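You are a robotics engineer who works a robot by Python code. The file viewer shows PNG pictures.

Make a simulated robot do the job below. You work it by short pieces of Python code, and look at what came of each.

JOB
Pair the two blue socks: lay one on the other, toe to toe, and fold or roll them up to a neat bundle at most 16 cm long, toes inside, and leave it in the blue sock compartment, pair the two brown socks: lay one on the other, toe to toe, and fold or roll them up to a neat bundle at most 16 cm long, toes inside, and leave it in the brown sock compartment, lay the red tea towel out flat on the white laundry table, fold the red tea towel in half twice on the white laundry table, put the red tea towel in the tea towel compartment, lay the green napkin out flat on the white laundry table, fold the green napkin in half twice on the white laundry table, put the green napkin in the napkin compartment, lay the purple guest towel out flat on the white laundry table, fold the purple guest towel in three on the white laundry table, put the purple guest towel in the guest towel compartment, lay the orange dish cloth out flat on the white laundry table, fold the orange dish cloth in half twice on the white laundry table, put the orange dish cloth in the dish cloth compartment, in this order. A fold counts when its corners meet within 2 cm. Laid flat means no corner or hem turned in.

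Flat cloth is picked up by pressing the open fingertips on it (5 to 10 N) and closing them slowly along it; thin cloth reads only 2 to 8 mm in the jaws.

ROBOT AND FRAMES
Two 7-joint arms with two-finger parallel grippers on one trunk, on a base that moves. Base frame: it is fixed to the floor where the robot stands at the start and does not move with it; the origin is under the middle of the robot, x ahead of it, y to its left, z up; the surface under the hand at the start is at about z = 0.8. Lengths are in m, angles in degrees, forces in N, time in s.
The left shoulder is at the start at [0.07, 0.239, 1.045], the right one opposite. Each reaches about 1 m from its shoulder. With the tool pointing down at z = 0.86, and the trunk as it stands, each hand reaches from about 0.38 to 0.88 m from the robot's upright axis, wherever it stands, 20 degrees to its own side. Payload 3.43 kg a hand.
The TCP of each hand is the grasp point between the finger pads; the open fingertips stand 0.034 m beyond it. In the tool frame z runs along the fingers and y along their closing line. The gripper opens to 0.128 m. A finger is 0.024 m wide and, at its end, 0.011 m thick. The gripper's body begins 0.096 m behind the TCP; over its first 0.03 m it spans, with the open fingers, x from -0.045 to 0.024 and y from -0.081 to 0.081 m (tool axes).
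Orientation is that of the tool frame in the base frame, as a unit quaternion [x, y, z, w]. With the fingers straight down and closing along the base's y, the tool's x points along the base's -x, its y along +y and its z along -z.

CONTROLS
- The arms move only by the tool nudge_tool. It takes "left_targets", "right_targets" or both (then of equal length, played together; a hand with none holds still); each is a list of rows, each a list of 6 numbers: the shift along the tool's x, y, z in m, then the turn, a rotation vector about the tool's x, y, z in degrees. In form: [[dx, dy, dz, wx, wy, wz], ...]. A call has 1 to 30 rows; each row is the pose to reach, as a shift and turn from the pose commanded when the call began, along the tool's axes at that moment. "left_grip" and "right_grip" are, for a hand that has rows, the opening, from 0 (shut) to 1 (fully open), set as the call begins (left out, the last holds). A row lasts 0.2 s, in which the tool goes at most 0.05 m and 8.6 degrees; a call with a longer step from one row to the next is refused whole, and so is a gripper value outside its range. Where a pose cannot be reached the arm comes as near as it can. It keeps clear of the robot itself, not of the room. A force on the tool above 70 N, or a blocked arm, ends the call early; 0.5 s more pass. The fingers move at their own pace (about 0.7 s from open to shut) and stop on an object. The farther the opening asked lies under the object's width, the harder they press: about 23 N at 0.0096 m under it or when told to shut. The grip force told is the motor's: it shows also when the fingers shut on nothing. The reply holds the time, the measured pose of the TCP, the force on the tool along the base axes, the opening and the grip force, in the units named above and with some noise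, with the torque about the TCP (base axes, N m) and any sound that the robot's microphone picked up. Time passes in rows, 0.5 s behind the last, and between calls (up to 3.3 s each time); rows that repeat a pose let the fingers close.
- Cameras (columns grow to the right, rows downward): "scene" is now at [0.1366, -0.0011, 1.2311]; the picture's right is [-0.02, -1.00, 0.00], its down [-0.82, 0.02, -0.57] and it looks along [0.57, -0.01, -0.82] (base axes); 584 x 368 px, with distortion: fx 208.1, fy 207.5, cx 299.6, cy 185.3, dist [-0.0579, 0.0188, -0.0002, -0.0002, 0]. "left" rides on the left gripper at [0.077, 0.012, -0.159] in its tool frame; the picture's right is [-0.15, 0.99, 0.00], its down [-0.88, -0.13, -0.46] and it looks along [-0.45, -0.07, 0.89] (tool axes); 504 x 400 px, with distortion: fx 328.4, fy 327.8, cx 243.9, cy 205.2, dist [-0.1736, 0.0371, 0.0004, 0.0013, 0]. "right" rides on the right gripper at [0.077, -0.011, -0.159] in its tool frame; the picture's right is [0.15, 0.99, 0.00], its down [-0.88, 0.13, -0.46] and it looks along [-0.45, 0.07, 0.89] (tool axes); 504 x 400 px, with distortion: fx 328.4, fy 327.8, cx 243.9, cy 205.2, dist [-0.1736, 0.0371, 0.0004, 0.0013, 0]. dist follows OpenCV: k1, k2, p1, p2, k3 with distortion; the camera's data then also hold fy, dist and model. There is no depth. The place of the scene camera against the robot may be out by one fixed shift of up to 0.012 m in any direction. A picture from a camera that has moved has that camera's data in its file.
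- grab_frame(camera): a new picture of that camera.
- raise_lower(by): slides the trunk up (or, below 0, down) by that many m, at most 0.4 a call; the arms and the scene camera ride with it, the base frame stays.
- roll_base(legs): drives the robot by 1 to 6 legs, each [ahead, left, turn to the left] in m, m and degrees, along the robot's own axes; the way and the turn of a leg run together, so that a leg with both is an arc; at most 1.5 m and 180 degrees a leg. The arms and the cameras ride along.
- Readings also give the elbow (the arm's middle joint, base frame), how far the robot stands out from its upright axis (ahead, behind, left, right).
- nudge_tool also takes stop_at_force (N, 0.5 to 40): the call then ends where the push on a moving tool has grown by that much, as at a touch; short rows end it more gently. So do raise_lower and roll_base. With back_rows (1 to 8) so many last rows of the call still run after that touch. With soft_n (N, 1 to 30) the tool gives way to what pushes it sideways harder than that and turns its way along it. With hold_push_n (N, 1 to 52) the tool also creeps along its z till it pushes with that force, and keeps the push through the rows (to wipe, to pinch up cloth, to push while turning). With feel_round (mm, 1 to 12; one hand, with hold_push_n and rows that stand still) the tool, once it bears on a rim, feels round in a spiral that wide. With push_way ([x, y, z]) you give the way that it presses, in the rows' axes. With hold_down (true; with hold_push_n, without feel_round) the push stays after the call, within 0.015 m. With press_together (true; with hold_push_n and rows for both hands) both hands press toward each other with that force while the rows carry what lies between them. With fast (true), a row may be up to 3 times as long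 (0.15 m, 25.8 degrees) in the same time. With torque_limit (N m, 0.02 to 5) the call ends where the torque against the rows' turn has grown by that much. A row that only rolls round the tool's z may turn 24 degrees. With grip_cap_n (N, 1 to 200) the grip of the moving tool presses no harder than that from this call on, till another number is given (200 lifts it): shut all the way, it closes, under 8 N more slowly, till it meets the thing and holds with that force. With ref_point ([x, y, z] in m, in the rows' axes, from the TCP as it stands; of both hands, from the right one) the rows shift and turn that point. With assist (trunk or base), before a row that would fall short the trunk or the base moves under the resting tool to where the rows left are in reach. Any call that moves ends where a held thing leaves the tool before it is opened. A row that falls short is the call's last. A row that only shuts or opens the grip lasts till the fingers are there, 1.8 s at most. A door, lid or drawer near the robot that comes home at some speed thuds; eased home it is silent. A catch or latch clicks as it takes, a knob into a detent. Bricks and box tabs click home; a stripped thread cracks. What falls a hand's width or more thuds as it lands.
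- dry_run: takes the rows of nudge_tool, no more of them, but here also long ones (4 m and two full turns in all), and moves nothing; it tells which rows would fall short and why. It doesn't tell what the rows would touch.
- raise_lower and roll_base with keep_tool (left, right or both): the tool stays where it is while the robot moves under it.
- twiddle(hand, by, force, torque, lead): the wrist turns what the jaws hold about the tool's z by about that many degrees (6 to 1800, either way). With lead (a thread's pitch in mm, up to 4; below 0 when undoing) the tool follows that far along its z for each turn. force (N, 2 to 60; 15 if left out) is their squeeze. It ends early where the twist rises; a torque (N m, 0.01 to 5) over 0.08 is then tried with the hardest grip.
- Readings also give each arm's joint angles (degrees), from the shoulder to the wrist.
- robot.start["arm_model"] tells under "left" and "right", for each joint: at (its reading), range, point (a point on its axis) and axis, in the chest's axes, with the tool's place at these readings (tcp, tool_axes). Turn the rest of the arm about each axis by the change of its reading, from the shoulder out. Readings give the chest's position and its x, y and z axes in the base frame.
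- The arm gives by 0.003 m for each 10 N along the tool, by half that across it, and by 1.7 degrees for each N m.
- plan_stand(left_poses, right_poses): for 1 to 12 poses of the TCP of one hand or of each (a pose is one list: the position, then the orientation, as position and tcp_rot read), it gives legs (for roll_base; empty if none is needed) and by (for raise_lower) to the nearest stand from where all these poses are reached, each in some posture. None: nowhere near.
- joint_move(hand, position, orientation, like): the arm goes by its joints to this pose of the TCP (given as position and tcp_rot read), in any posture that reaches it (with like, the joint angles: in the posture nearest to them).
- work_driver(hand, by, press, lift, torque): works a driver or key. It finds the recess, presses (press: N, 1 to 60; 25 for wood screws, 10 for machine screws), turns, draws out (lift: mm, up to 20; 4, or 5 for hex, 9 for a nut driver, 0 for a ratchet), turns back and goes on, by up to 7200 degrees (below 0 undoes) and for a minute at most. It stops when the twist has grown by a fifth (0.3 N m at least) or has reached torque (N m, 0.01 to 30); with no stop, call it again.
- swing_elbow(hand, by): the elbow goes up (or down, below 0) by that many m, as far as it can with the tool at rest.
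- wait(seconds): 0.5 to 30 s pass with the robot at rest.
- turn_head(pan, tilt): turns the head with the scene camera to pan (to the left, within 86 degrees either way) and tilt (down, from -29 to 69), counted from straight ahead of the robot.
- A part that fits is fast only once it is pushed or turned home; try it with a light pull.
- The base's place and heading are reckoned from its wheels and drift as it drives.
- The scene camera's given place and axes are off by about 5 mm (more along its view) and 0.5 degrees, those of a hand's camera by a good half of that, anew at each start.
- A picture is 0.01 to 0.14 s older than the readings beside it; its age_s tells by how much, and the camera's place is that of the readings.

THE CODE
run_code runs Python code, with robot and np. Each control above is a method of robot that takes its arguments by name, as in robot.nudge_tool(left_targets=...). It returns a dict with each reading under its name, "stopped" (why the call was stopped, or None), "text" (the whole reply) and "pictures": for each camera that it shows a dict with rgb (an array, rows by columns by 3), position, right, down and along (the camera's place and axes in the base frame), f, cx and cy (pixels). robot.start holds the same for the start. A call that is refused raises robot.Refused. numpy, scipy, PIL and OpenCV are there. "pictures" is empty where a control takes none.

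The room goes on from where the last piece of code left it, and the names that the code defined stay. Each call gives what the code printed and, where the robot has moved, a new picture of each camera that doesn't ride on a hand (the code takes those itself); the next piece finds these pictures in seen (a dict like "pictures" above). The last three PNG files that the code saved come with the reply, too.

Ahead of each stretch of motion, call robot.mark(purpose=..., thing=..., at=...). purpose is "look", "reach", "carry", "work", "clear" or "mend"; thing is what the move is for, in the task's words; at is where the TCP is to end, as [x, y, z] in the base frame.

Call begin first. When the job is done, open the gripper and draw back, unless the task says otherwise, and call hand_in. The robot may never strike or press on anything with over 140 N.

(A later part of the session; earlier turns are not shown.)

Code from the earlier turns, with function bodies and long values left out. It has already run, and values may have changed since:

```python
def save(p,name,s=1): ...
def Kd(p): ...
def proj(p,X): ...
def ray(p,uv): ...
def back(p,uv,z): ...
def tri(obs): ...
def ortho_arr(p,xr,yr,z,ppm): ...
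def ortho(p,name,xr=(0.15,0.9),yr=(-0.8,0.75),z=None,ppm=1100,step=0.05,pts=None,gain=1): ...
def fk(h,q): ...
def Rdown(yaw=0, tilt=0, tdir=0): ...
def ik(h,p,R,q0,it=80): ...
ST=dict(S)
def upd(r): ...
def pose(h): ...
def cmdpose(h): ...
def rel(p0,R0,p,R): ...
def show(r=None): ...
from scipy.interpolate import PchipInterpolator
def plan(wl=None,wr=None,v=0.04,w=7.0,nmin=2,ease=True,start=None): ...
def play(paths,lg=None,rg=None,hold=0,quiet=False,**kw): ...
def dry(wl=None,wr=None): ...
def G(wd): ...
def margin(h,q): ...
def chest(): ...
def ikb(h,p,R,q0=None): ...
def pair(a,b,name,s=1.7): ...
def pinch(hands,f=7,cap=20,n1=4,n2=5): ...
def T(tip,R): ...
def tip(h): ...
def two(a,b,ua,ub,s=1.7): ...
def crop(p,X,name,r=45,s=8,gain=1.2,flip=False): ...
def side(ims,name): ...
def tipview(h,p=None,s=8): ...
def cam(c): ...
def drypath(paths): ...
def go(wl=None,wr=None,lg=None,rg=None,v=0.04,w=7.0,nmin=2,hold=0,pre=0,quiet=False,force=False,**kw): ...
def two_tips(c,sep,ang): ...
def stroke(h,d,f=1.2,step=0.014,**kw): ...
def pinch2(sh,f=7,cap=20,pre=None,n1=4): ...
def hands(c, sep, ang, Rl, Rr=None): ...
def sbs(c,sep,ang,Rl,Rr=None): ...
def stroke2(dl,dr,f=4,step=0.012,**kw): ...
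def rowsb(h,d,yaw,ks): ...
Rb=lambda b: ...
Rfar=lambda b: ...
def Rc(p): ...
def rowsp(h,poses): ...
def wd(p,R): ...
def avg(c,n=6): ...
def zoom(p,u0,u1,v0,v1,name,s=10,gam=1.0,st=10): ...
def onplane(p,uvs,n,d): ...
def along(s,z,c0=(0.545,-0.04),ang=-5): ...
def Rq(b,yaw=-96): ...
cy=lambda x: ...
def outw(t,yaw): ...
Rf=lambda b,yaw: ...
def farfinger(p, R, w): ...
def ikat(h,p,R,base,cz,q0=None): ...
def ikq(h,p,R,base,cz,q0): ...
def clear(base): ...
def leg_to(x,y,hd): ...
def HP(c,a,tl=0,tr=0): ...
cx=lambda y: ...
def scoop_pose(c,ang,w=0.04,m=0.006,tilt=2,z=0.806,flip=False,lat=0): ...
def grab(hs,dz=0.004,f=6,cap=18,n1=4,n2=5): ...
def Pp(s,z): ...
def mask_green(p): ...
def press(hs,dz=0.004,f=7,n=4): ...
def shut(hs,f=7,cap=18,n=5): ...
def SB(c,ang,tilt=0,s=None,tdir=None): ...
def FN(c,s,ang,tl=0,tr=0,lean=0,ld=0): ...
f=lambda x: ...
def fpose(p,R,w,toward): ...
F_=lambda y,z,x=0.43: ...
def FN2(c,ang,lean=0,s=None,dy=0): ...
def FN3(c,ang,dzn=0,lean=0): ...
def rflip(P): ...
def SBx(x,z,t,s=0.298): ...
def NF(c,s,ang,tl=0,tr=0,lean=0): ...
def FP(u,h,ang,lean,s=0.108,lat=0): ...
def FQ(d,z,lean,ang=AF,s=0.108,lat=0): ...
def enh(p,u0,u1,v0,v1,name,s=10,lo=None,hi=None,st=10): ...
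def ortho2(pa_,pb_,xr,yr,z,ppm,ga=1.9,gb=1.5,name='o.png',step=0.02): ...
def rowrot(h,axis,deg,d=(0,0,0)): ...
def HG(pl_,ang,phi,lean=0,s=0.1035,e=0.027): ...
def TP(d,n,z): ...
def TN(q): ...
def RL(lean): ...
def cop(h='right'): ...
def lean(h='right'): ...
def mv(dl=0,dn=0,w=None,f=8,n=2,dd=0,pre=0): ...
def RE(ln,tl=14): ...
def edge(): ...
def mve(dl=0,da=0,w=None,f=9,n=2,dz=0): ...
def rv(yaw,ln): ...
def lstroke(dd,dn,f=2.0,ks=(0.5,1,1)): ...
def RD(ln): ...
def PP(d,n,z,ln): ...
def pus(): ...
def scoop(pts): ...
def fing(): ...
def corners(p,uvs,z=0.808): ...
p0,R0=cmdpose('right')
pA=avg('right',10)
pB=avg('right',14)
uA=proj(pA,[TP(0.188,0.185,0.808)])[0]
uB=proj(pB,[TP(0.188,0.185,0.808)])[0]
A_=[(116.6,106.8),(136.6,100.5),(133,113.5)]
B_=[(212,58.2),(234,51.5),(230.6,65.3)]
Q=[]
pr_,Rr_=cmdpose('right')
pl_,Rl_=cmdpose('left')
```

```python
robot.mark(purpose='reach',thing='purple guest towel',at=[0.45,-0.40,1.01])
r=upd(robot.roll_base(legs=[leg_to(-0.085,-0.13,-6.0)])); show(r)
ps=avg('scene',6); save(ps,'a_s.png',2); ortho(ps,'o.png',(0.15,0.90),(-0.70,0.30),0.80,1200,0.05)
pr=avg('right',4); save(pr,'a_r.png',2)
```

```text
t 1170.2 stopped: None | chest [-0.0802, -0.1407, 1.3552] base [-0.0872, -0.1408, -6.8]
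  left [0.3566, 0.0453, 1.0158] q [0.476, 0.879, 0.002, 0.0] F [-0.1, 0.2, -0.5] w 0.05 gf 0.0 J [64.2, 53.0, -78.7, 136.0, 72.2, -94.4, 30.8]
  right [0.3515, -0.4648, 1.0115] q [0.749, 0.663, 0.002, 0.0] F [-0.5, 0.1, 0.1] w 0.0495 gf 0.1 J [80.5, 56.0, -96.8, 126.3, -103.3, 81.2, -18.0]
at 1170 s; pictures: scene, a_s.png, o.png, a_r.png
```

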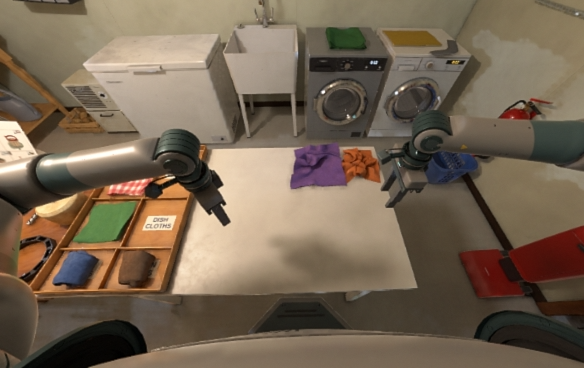

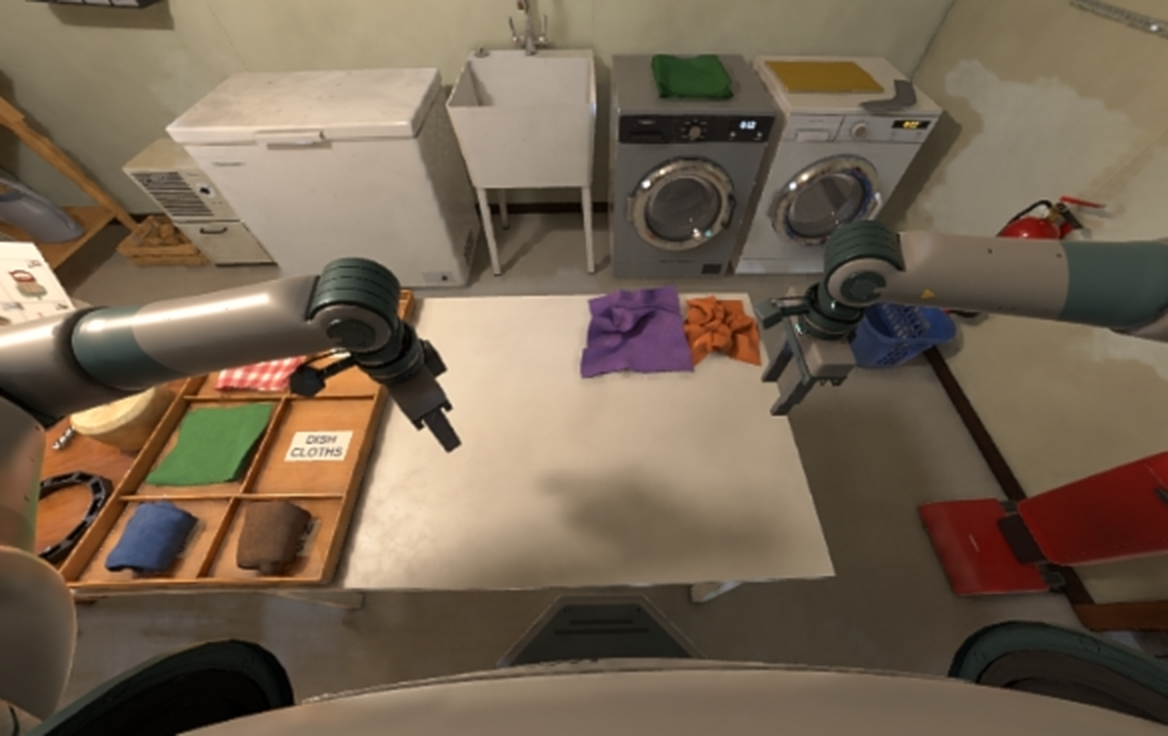

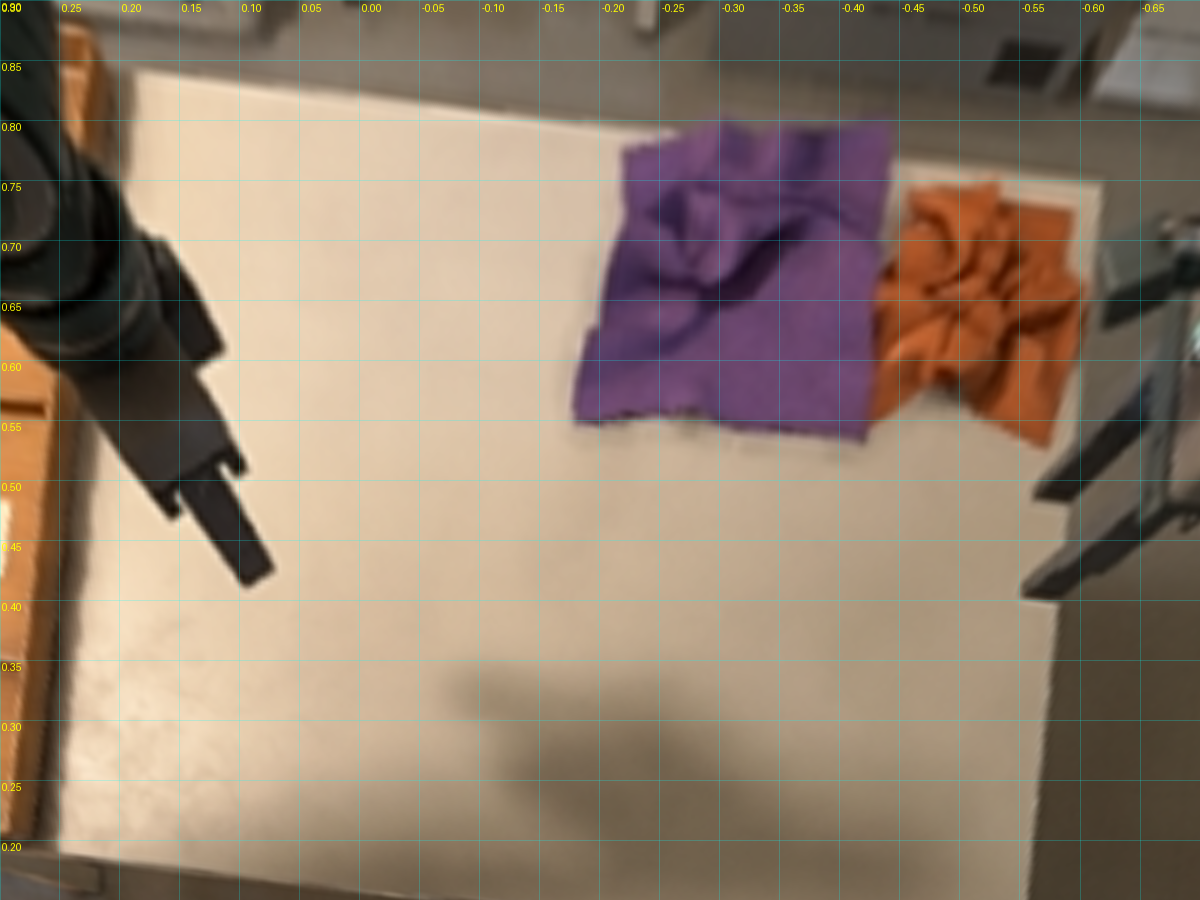

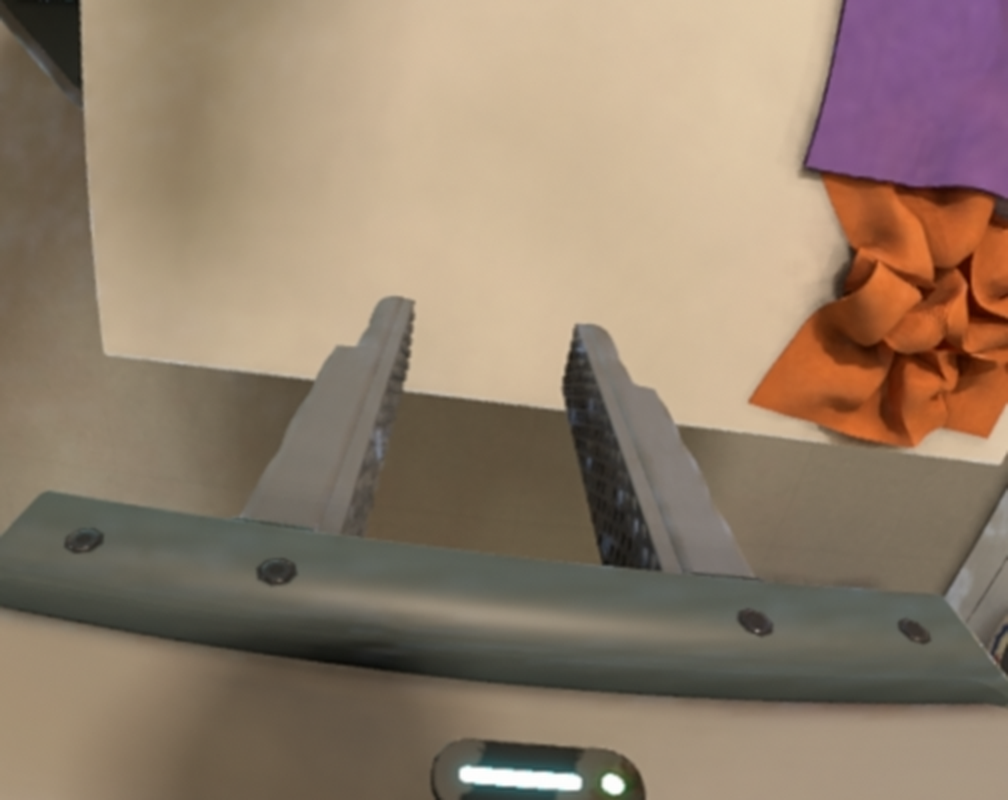

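```python
import inspect
ps=avg('scene',8); pl=avg('left',6); pr=avg('right',6)
save(ps,'s.png',2)
ortho(ps,'o.png',xr=(0.15,0.92),yr=(-0.7,0.3),z=0.802,ppm=1100,gain=1.1)
pair(pl,pr,'p.png')
print(ps['position'],ps['along'])
```

```text
[ 0.0494 -0.158   1.5412] [ 0.5641 -0.0773 -0.822 ]
at 1170 s; pictures: s.png, o.png, p.png
```

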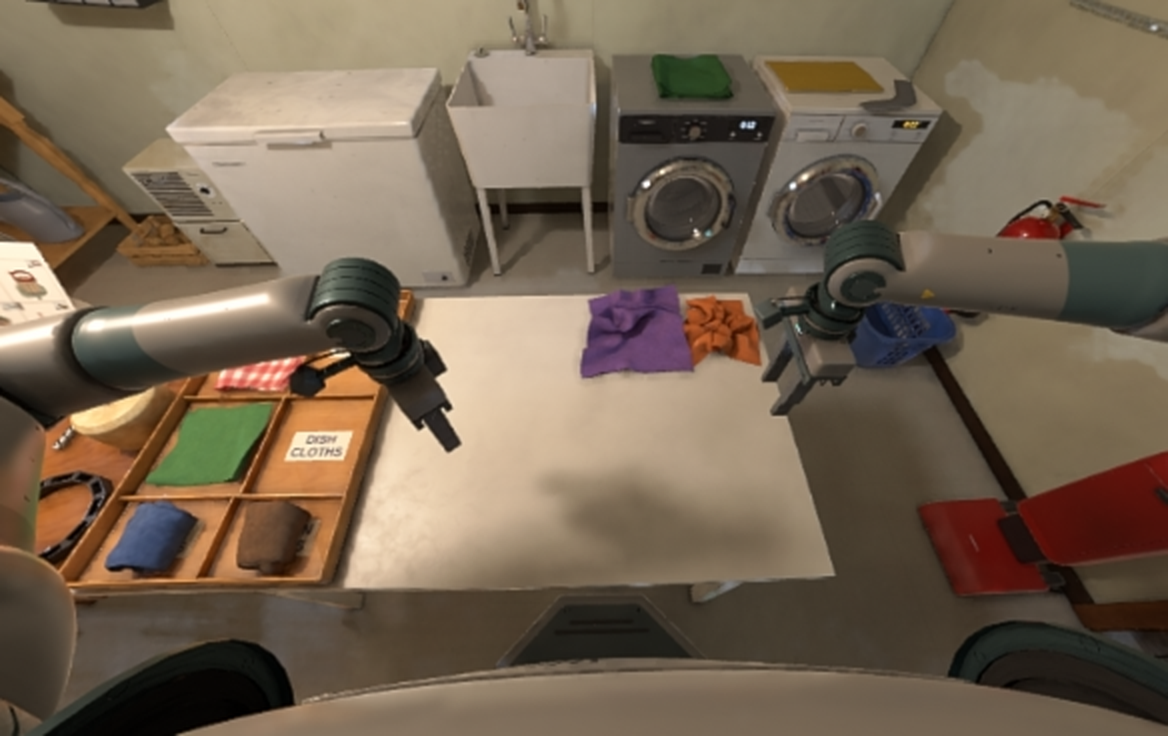

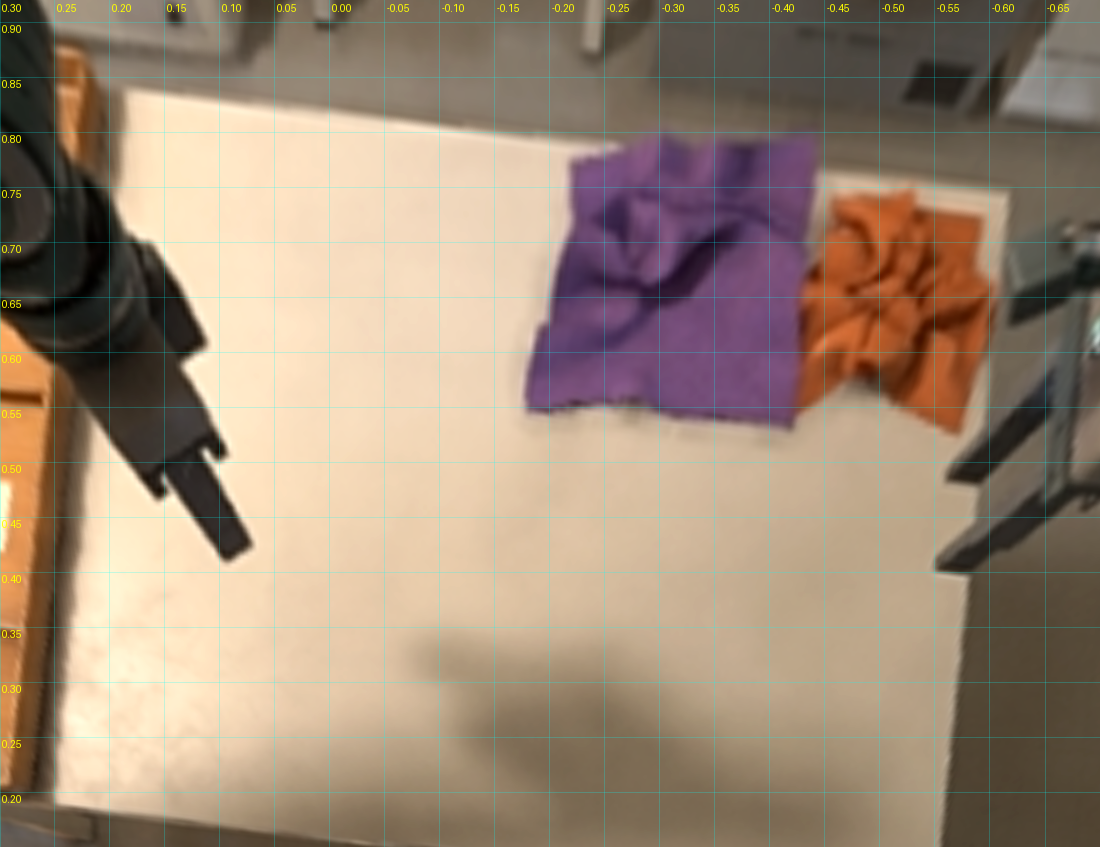

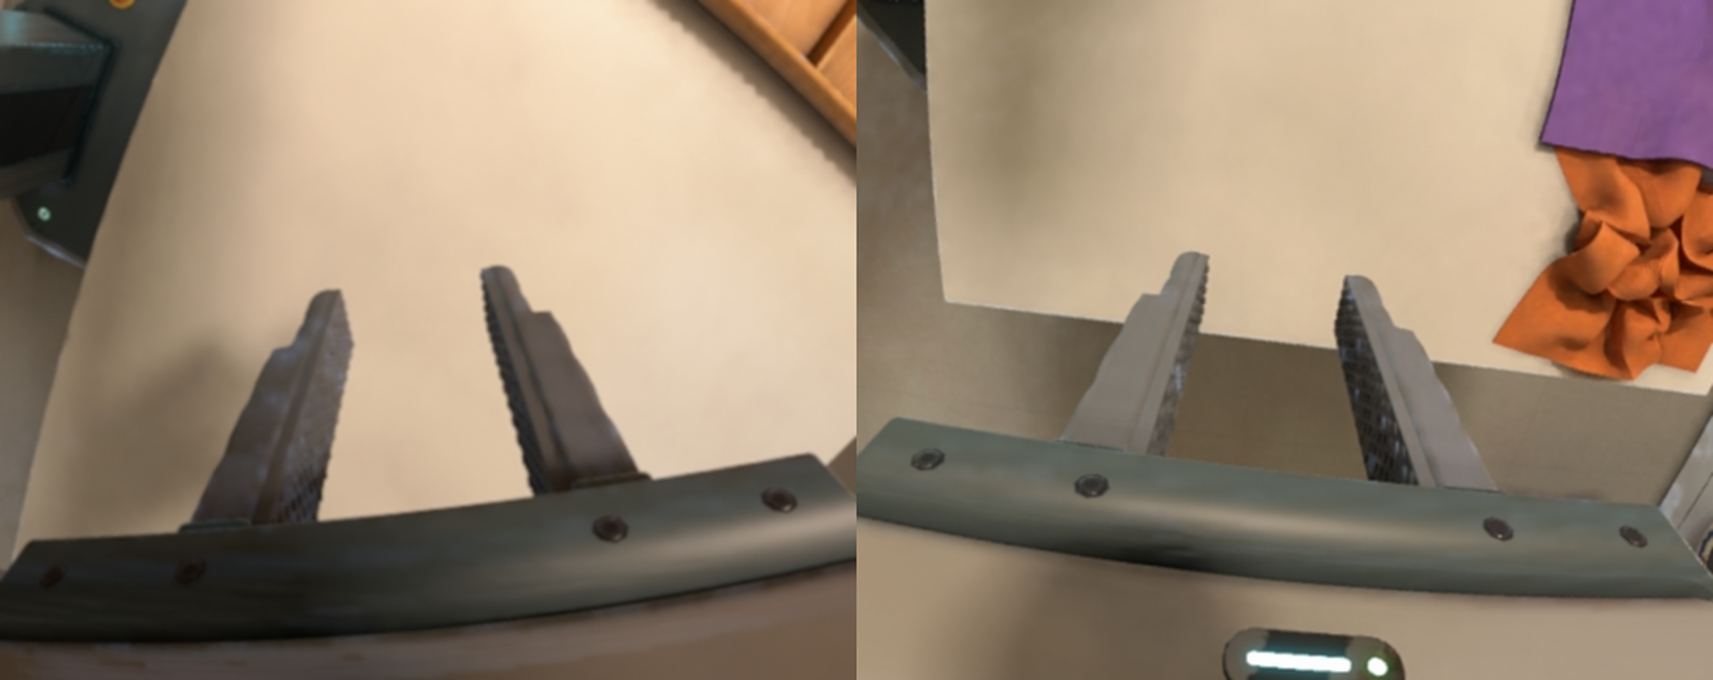

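```python
zoom(ps,280,390,135,200,'z.png',s=14,gam=0.8)
zoom(pr,380,504,0,260,'z2.png',s=5,gam=0.9)
print(pose('left'),pose('right'))
print({k:ST[k] for k in ST if 'joint' in k or 'chest' in k or 'robot' in k})
```

```text
(array([0.3566, 0.0453, 1.0158]), array([[-0.5465,  0.8375,  0.0019],
       [ 0.8375,  0.5465,  0.0035],
       [ 0.0019,  0.0035, -1.    ]])) (array([ 0.3515, -0.4648,  1.0115]), array([[ 0.1214,  0.9926,  0.003 ],
       [ 0.9926, -0.1214,  0.0027],
       [ 0.003 ,  0.0027, -1.    ]]))
{'left_joint angles': [64.2, 53.0, -78.7, 136.0, 72.2, -94.4, 30.8], 'right_joint angles': [80.5, 56.0, -96.8, 126.3, -103.3, 81.2, -18.0], 'robot x, y, heading': [-0.0872, -0.1408, -6.8], 'chest position': [-0.0802, -0.1407, 1.3552], 'chest axes': [[0.9931, -0.1174, -0.0035], [0.1174, 0.9931, 0.0007], [0.0034, -0.0011, 1.0]], "left joints allow a turn about the tool's z of": [200.0, -150.0], "right joints allow a turn about the tool's z of": [190.0, -150.0]}
at 1170 s; pictures: z.png, z2.png
```

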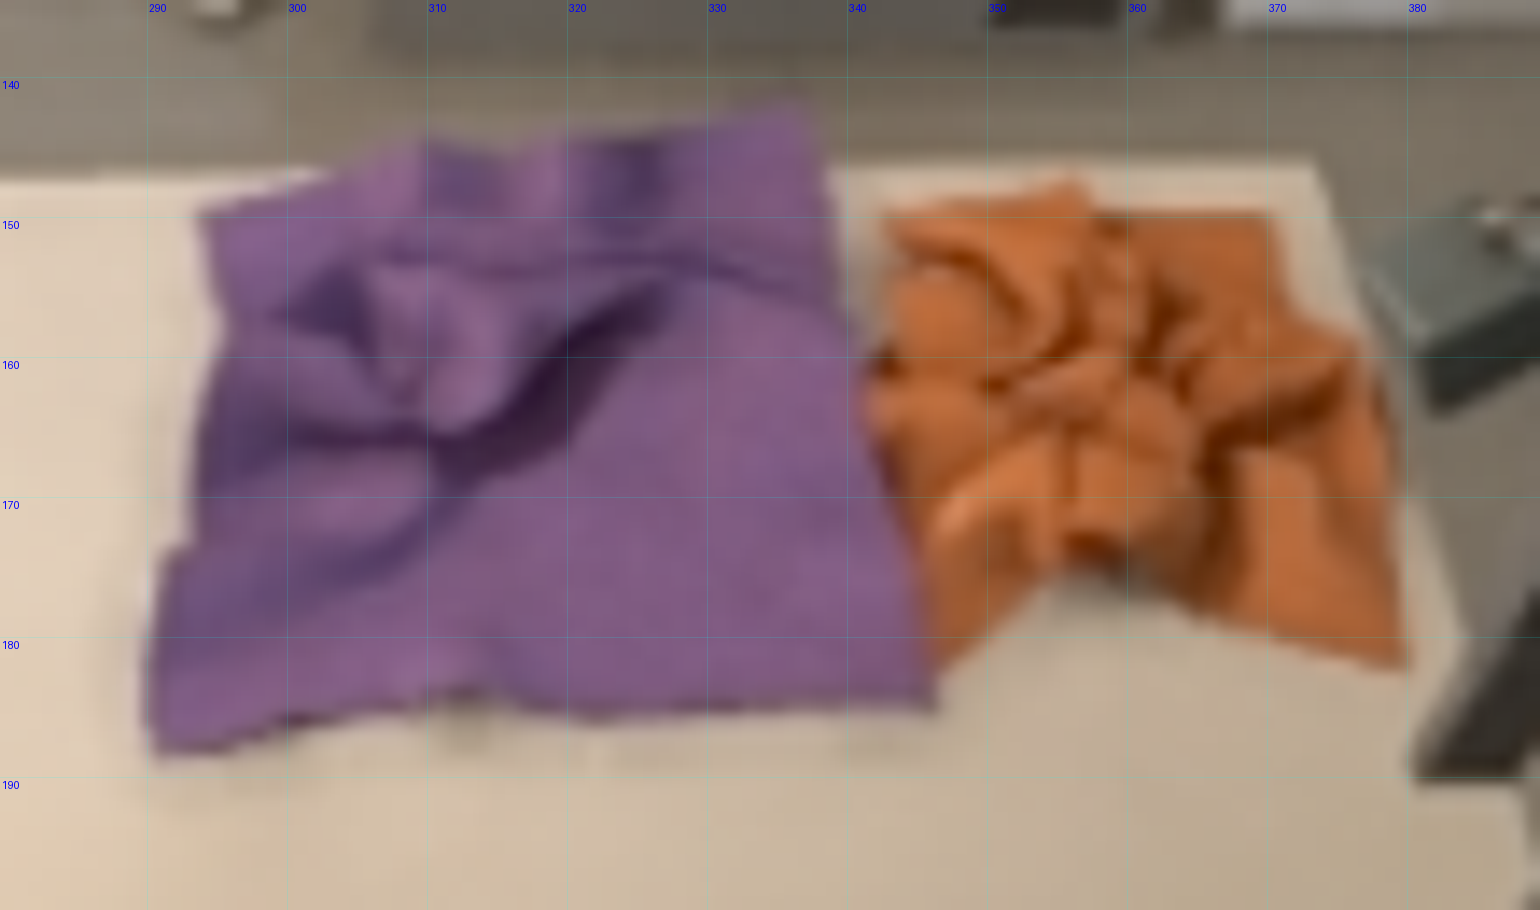

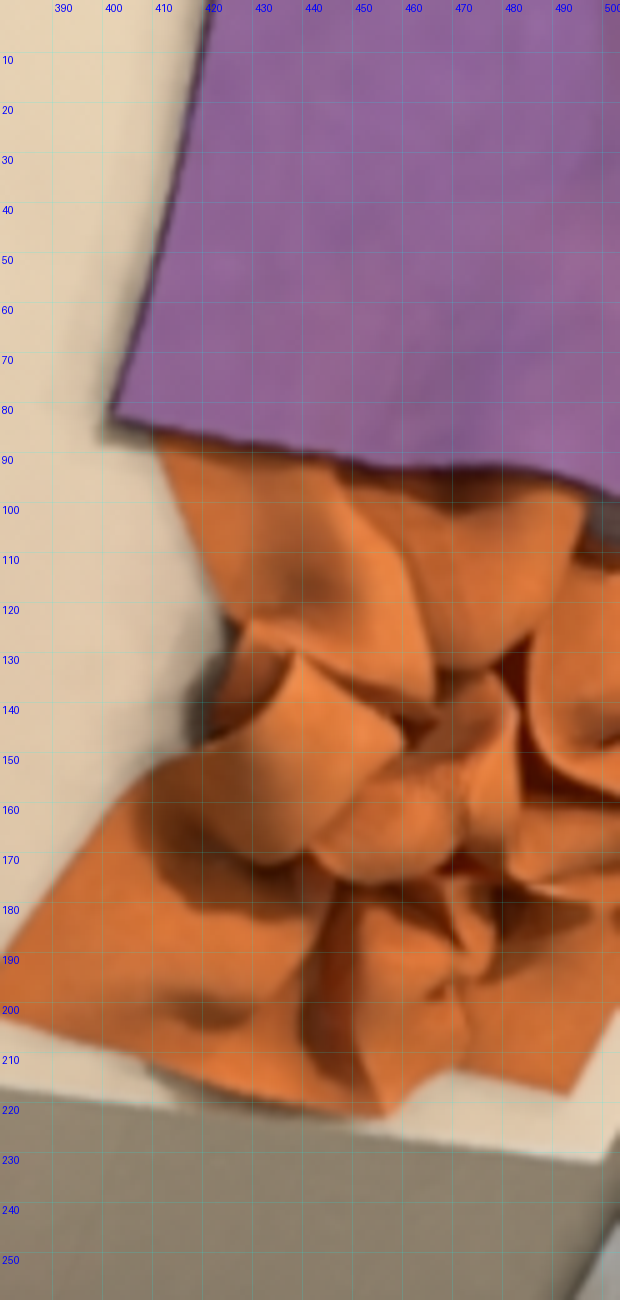

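```python
robot.mark(purpose='reach',thing='purple guest towel',at=[0.575,-0.205,0.84])
L,R=SB((0.560,-0.288,0.93),-4,0,0.175)
print(L[0],R[0])
r=go([L],[R],lg=G(0.03),rg=G(0.03),grip_cap_n=20)
pl=avg('left',5); pr=avg('right',5); ps=avg('scene',5)
pair(pl,pr,'p.png')
ortho2(pl,pr,(0.48,0.86),(-0.52,-0.1),0.803,2000,1.3,1.1)
```

```text
[ 0.5661 -0.2007  0.964 ] [ 0.5539 -0.3753  0.964 ]
t 1172.8 stopped: None | chest [-0.0789, -0.1413, 1.3518] base [-0.0873, -0.1408, -6.8]
  left [0.5671, -0.2004, 0.9632] q [0.731, 0.682, 0.0, -0.002] F [0.2, -0.4, 0.2] w 0.0298 gf 0.1 J [71.9, 13.2, -84.1, 78.0, 72.2, -87.9, -23.0]
  right [0.5528, -0.3745, 0.9643] q [0.733, 0.68, -0.001, -0.003] F [-0.3, 0.8, -1.1] w 0.0302 gf 0.0 J [78.6, 29.0, -95.0, 85.0, -99.2, 78.7, -35.1]
  >> left joints allow a turn about the tool's z of: [150.0, -220.0] / right joints allow a turn about the tool's z of: [210.0, -130.0]
at 1173 s; pictures: scene, p.png, o.png
```

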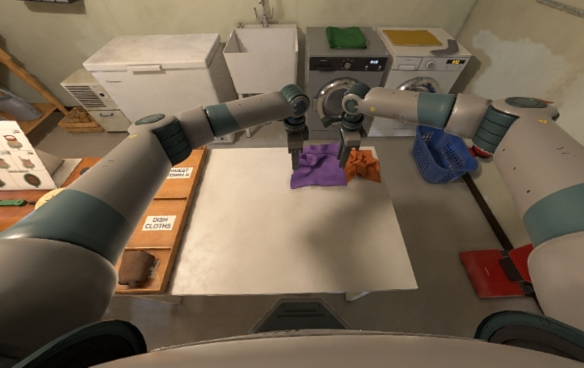

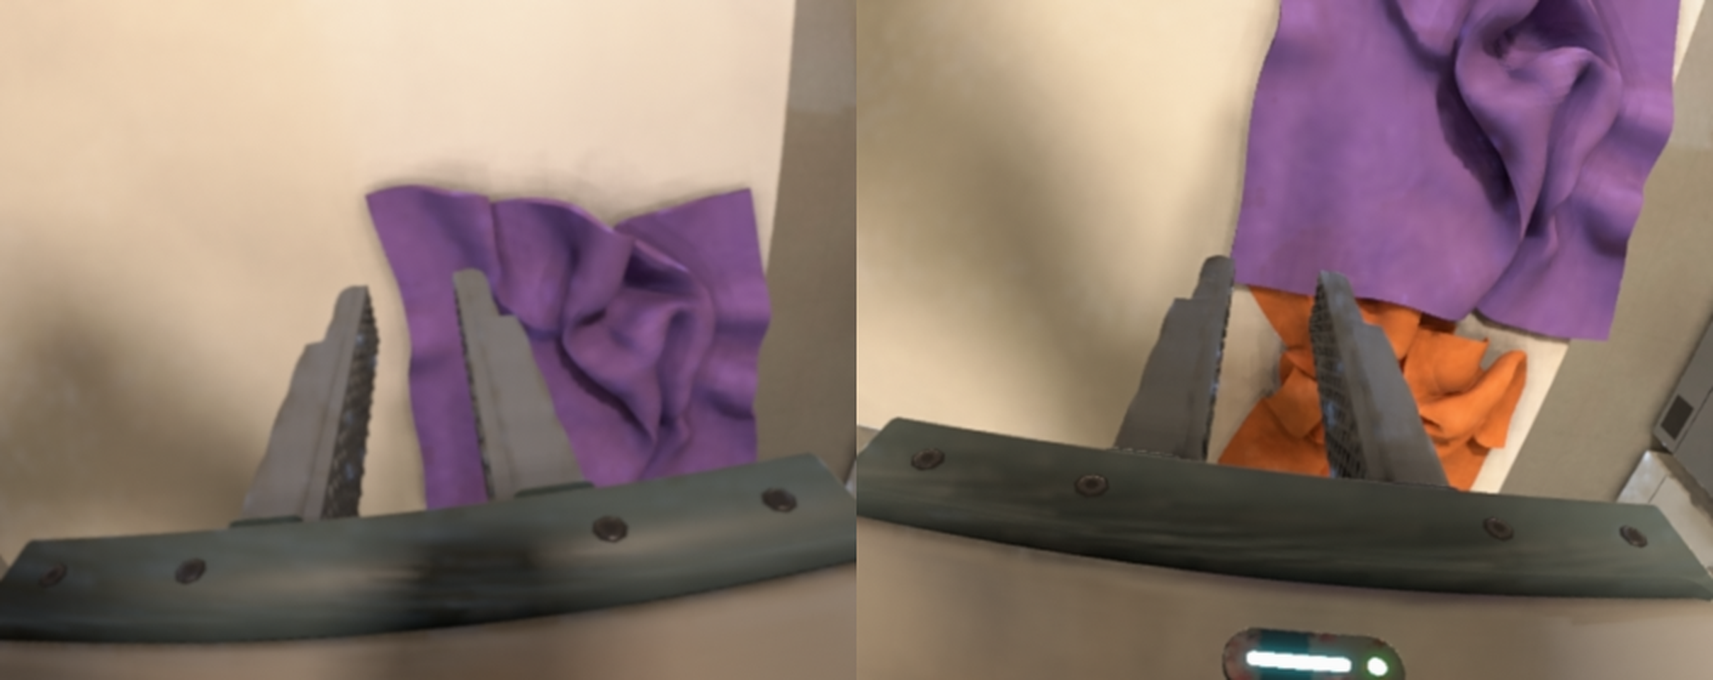

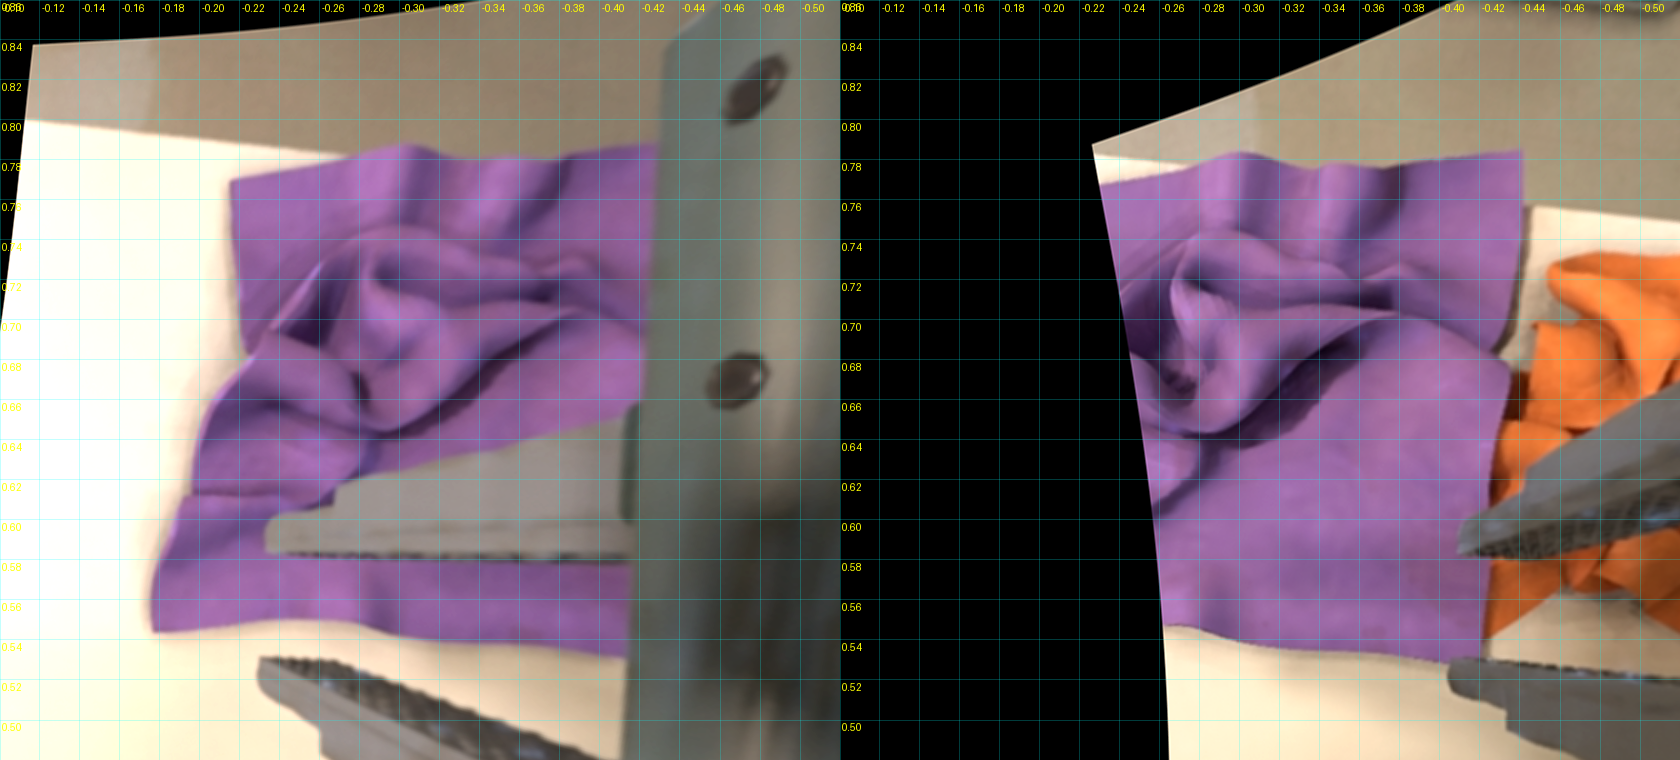

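```python
L,R=SB((0.563,-0.283,0.810),-4,0,0.168)
robot.mark(purpose='reach',thing='purple guest towel',at=[float(v) for v in L[0]])
r=go([L],[R],lg=G(0.012),rg=G(0.012),v=0.035)
r=press(['left','right'],0.004,4.5,4)
pl=avg('left',3); pr=avg('right',3); pair(pl,pr,'p.png')
```

```text
t 1174.6 stopped: None | chest [-0.079, -0.1413, 1.3518] base [-0.0873, -0.1408, -6.8]
  left [0.5677, -0.2003, 0.8424] q [0.731, 0.682, 0.0, 0.003] F [-0.7, 0.2, 0.4] w 0.0124 gf 0.0 J [63.2, 9.9, -86.6, 66.6, 65.7, -78.0, -28.9]
  right [0.5583, -0.3674, 0.844] q [0.73, 0.683, 0.002, 0.0] F [-0.1, -0.8, 0.3] w 0.0121 gf 0.0 J [69.4, 24.0, -97.4, 73.4, -104.8, 69.5, -39.5]
  >> left joints allow a turn about the tool's z of: [140.0, -240.0] / right joints allow a turn about the tool's z of: [220.0, -130.0]
left [ 0.5684 -0.2001  0.8387] F [-0.3 -0.8  5.4] mean [ 0.6  -0.65  3.24] tq [0.   0.01 0.  ] centre of pressure 0.0 0.005 zaxis [ 0.0068 -0.0073 -0.9999]
right [ 0.5582 -0.3699  0.8398] F [-0.4 -1.   5.3] mean [ 0.1  -0.3   3.13] tq [-0.02  0.04  0.03] centre of pressure -0.005 0.0026 zaxis [ 0.0043  0.0013 -1.    ]
at 1176 s; pictures: scene, p.png
```

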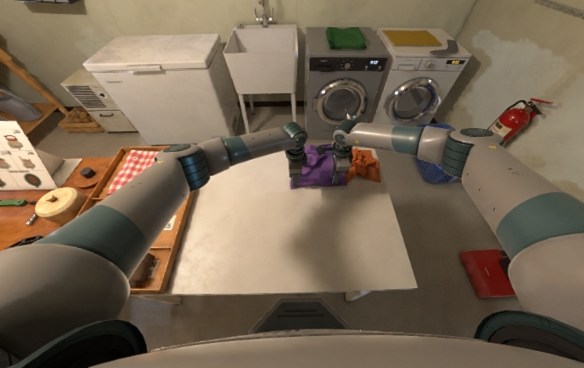

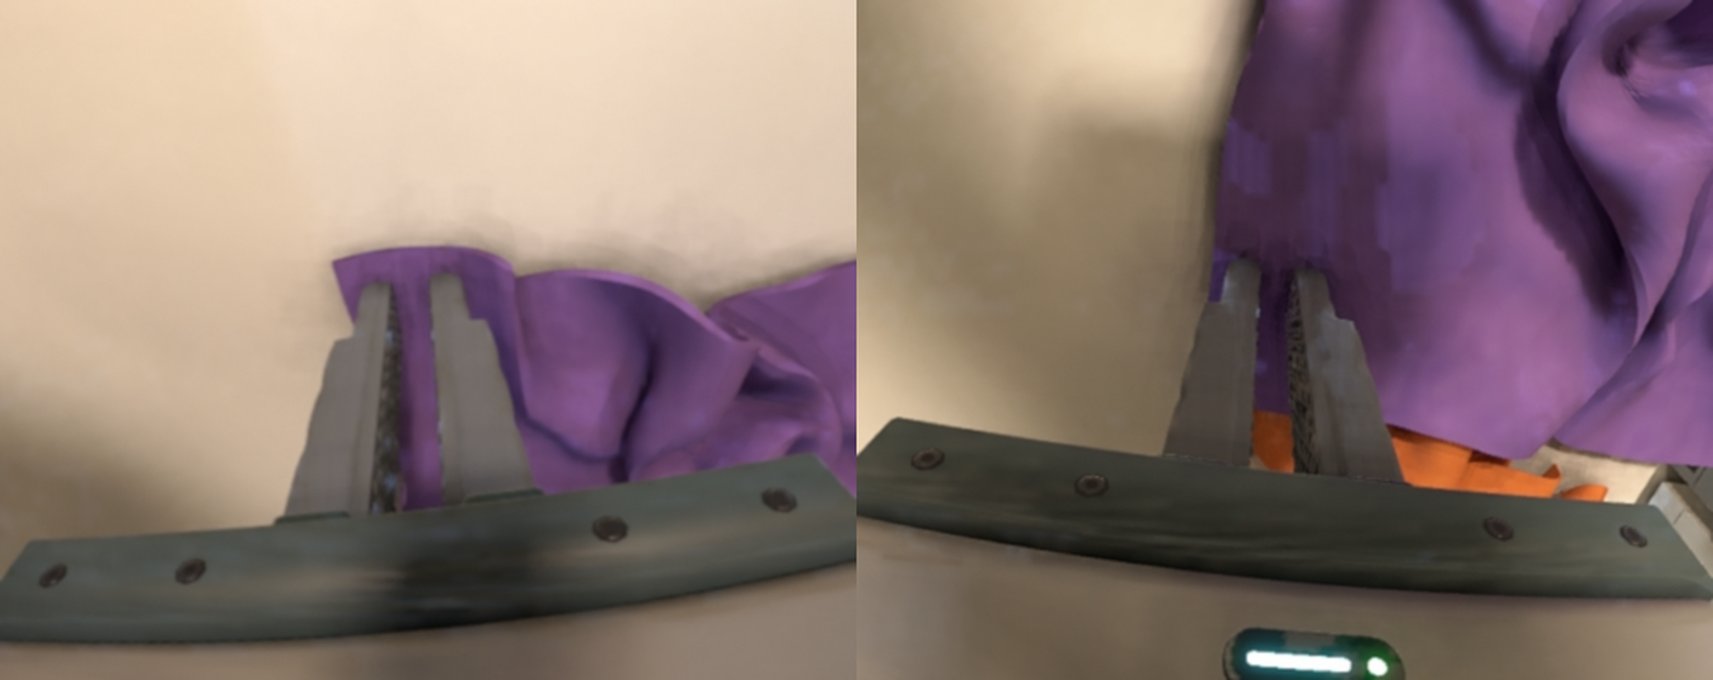

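```python
robot.mark(purpose='work',thing='purple guest towel: lay out flat',at=[0.29,-0.07,0.839])
r=stroke2((-0.085,0.068),(-0.085,0.060),f=4.5,step=0.016)
pl=avg('left',3); pr=avg('right',3); pair(pl,pr,'p.png')
```

```text
t 1177.6 stopped: None | chest [-0.0825, -0.1393, 1.3537] base [-0.0873, -0.1408, -6.8]
  left [0.4836, -0.1332, 0.8374] q [0.731, 0.682, 0.0, 0.008] F [1.5, -0.8, 5.0] w 0.0124 gf 0.0 J [59.0, 22.9, -87.8, 91.5, 60.4, -80.4, -16.9]
  right [0.4737, -0.3081, 0.8381] q [0.731, 0.683, 0.003, 0.003] F [0.9, 0.3, 4.2] w 0.012 gf 0.0 J [67.3, 25.0, -99.7, 90.7, -112.6, 71.5, -21.6]
  >> left joints allow a turn about the tool's z of: [160.0, -240.0] / right joints allow a turn about the tool's z of: [230.0, -150.0]
at 1178 s; pictures: scene, p.png
```

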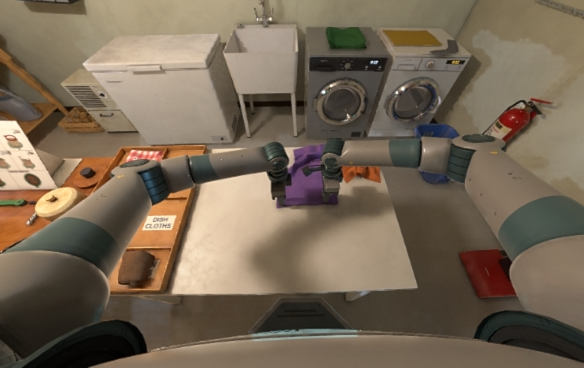

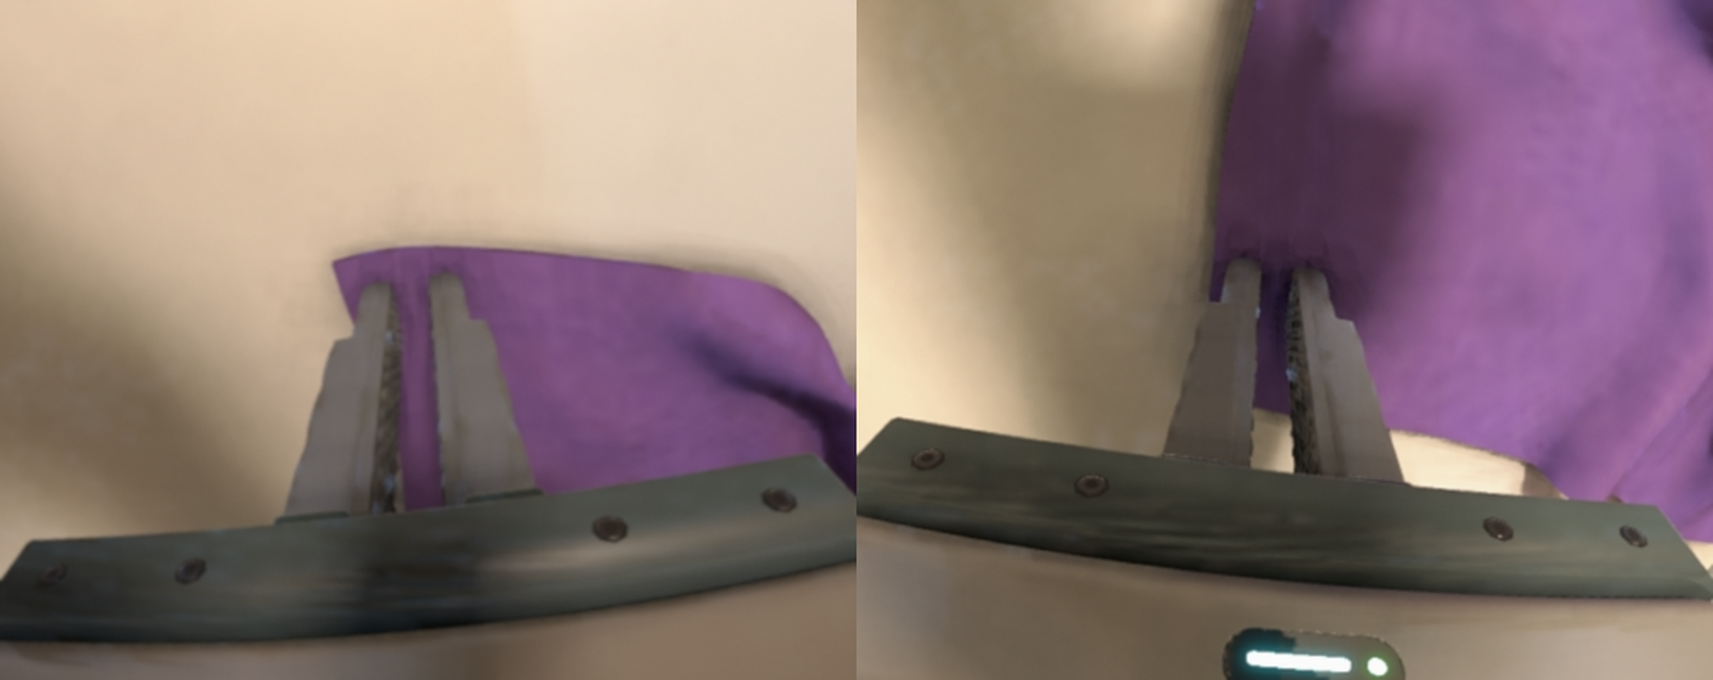

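```python
def strokepath(dl,dr,f=4.5,step=0.018,**kw):
    "dl,dr: lists of (dx,dy) offsets; smooth path under constant push"
    a={}; D={h:np.array([[0,0]]+[list(x) for x in d],float) for h,d in(('left',dl),('right',dr)) if d is not None}
    seg=np.max([np.linalg.norm(np.diff(d,axis=0),axis=1) for d in D.values()],0); s=np.r_[0,np.cumsum(seg)]; n=max(3,int(np.ceil(s[-1]/step))); u=np.linspace(0,s[-1],n+1)[1:]
    for h,d in D.items():
        p0,R0=cmdpose(h); q=PchipInterpolator(s,d)(u); a[h+'_targets']=[[float(v) for v in R0.T@np.array([x,y,0])]+[0,0,0] for x,y in q]
    r=upd(robot.nudge_tool(hold_push_n=f,**a,**kw)); show(r); return r
r=strokepath([(-0.08,0.045),(-0.205,0.066)],[(-0.083,0.044),(-0.211,0.064)])
pl=avg('left',3); pr=avg('right',3); pair(pl,pr,'p.png')
ps=avg('scene',6); ortho(ps,'o.png',xr=(0.15,0.85),yr=(-0.65,0.15),z=0.803,ppm=1300,gain=1.2)
```

```text
t 1180.8 stopped: None | chest [-0.0822, -0.1398, 1.3531] base [-0.0872, -0.1408, -6.8]
  left [0.2793, -0.0663, 0.8387] q [0.731, 0.683, 0.001, 0.007] F [1.5, -2.0, 4.8] w 0.0124 gf 0.1 J [47.6, 34.4, -93.2, 126.3, 44.9, -89.1, 6.1]
  right [0.2627, -0.2433, 0.8384] q [0.731, 0.683, 0.004, 0.002] F [1.5, 0.9, 3.5] w 0.012 gf 0.0 J [58.0, 25.1, -104.9, 122.3, -130.7, 83.5, 10.7]
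  >> left joints allow a turn about the tool's z of: [210.0, -200.0] / right joints allow a turn about the tool's z of: [200.0, -210.0]
at 1181 s; pictures: scene, p.png, o.png
```

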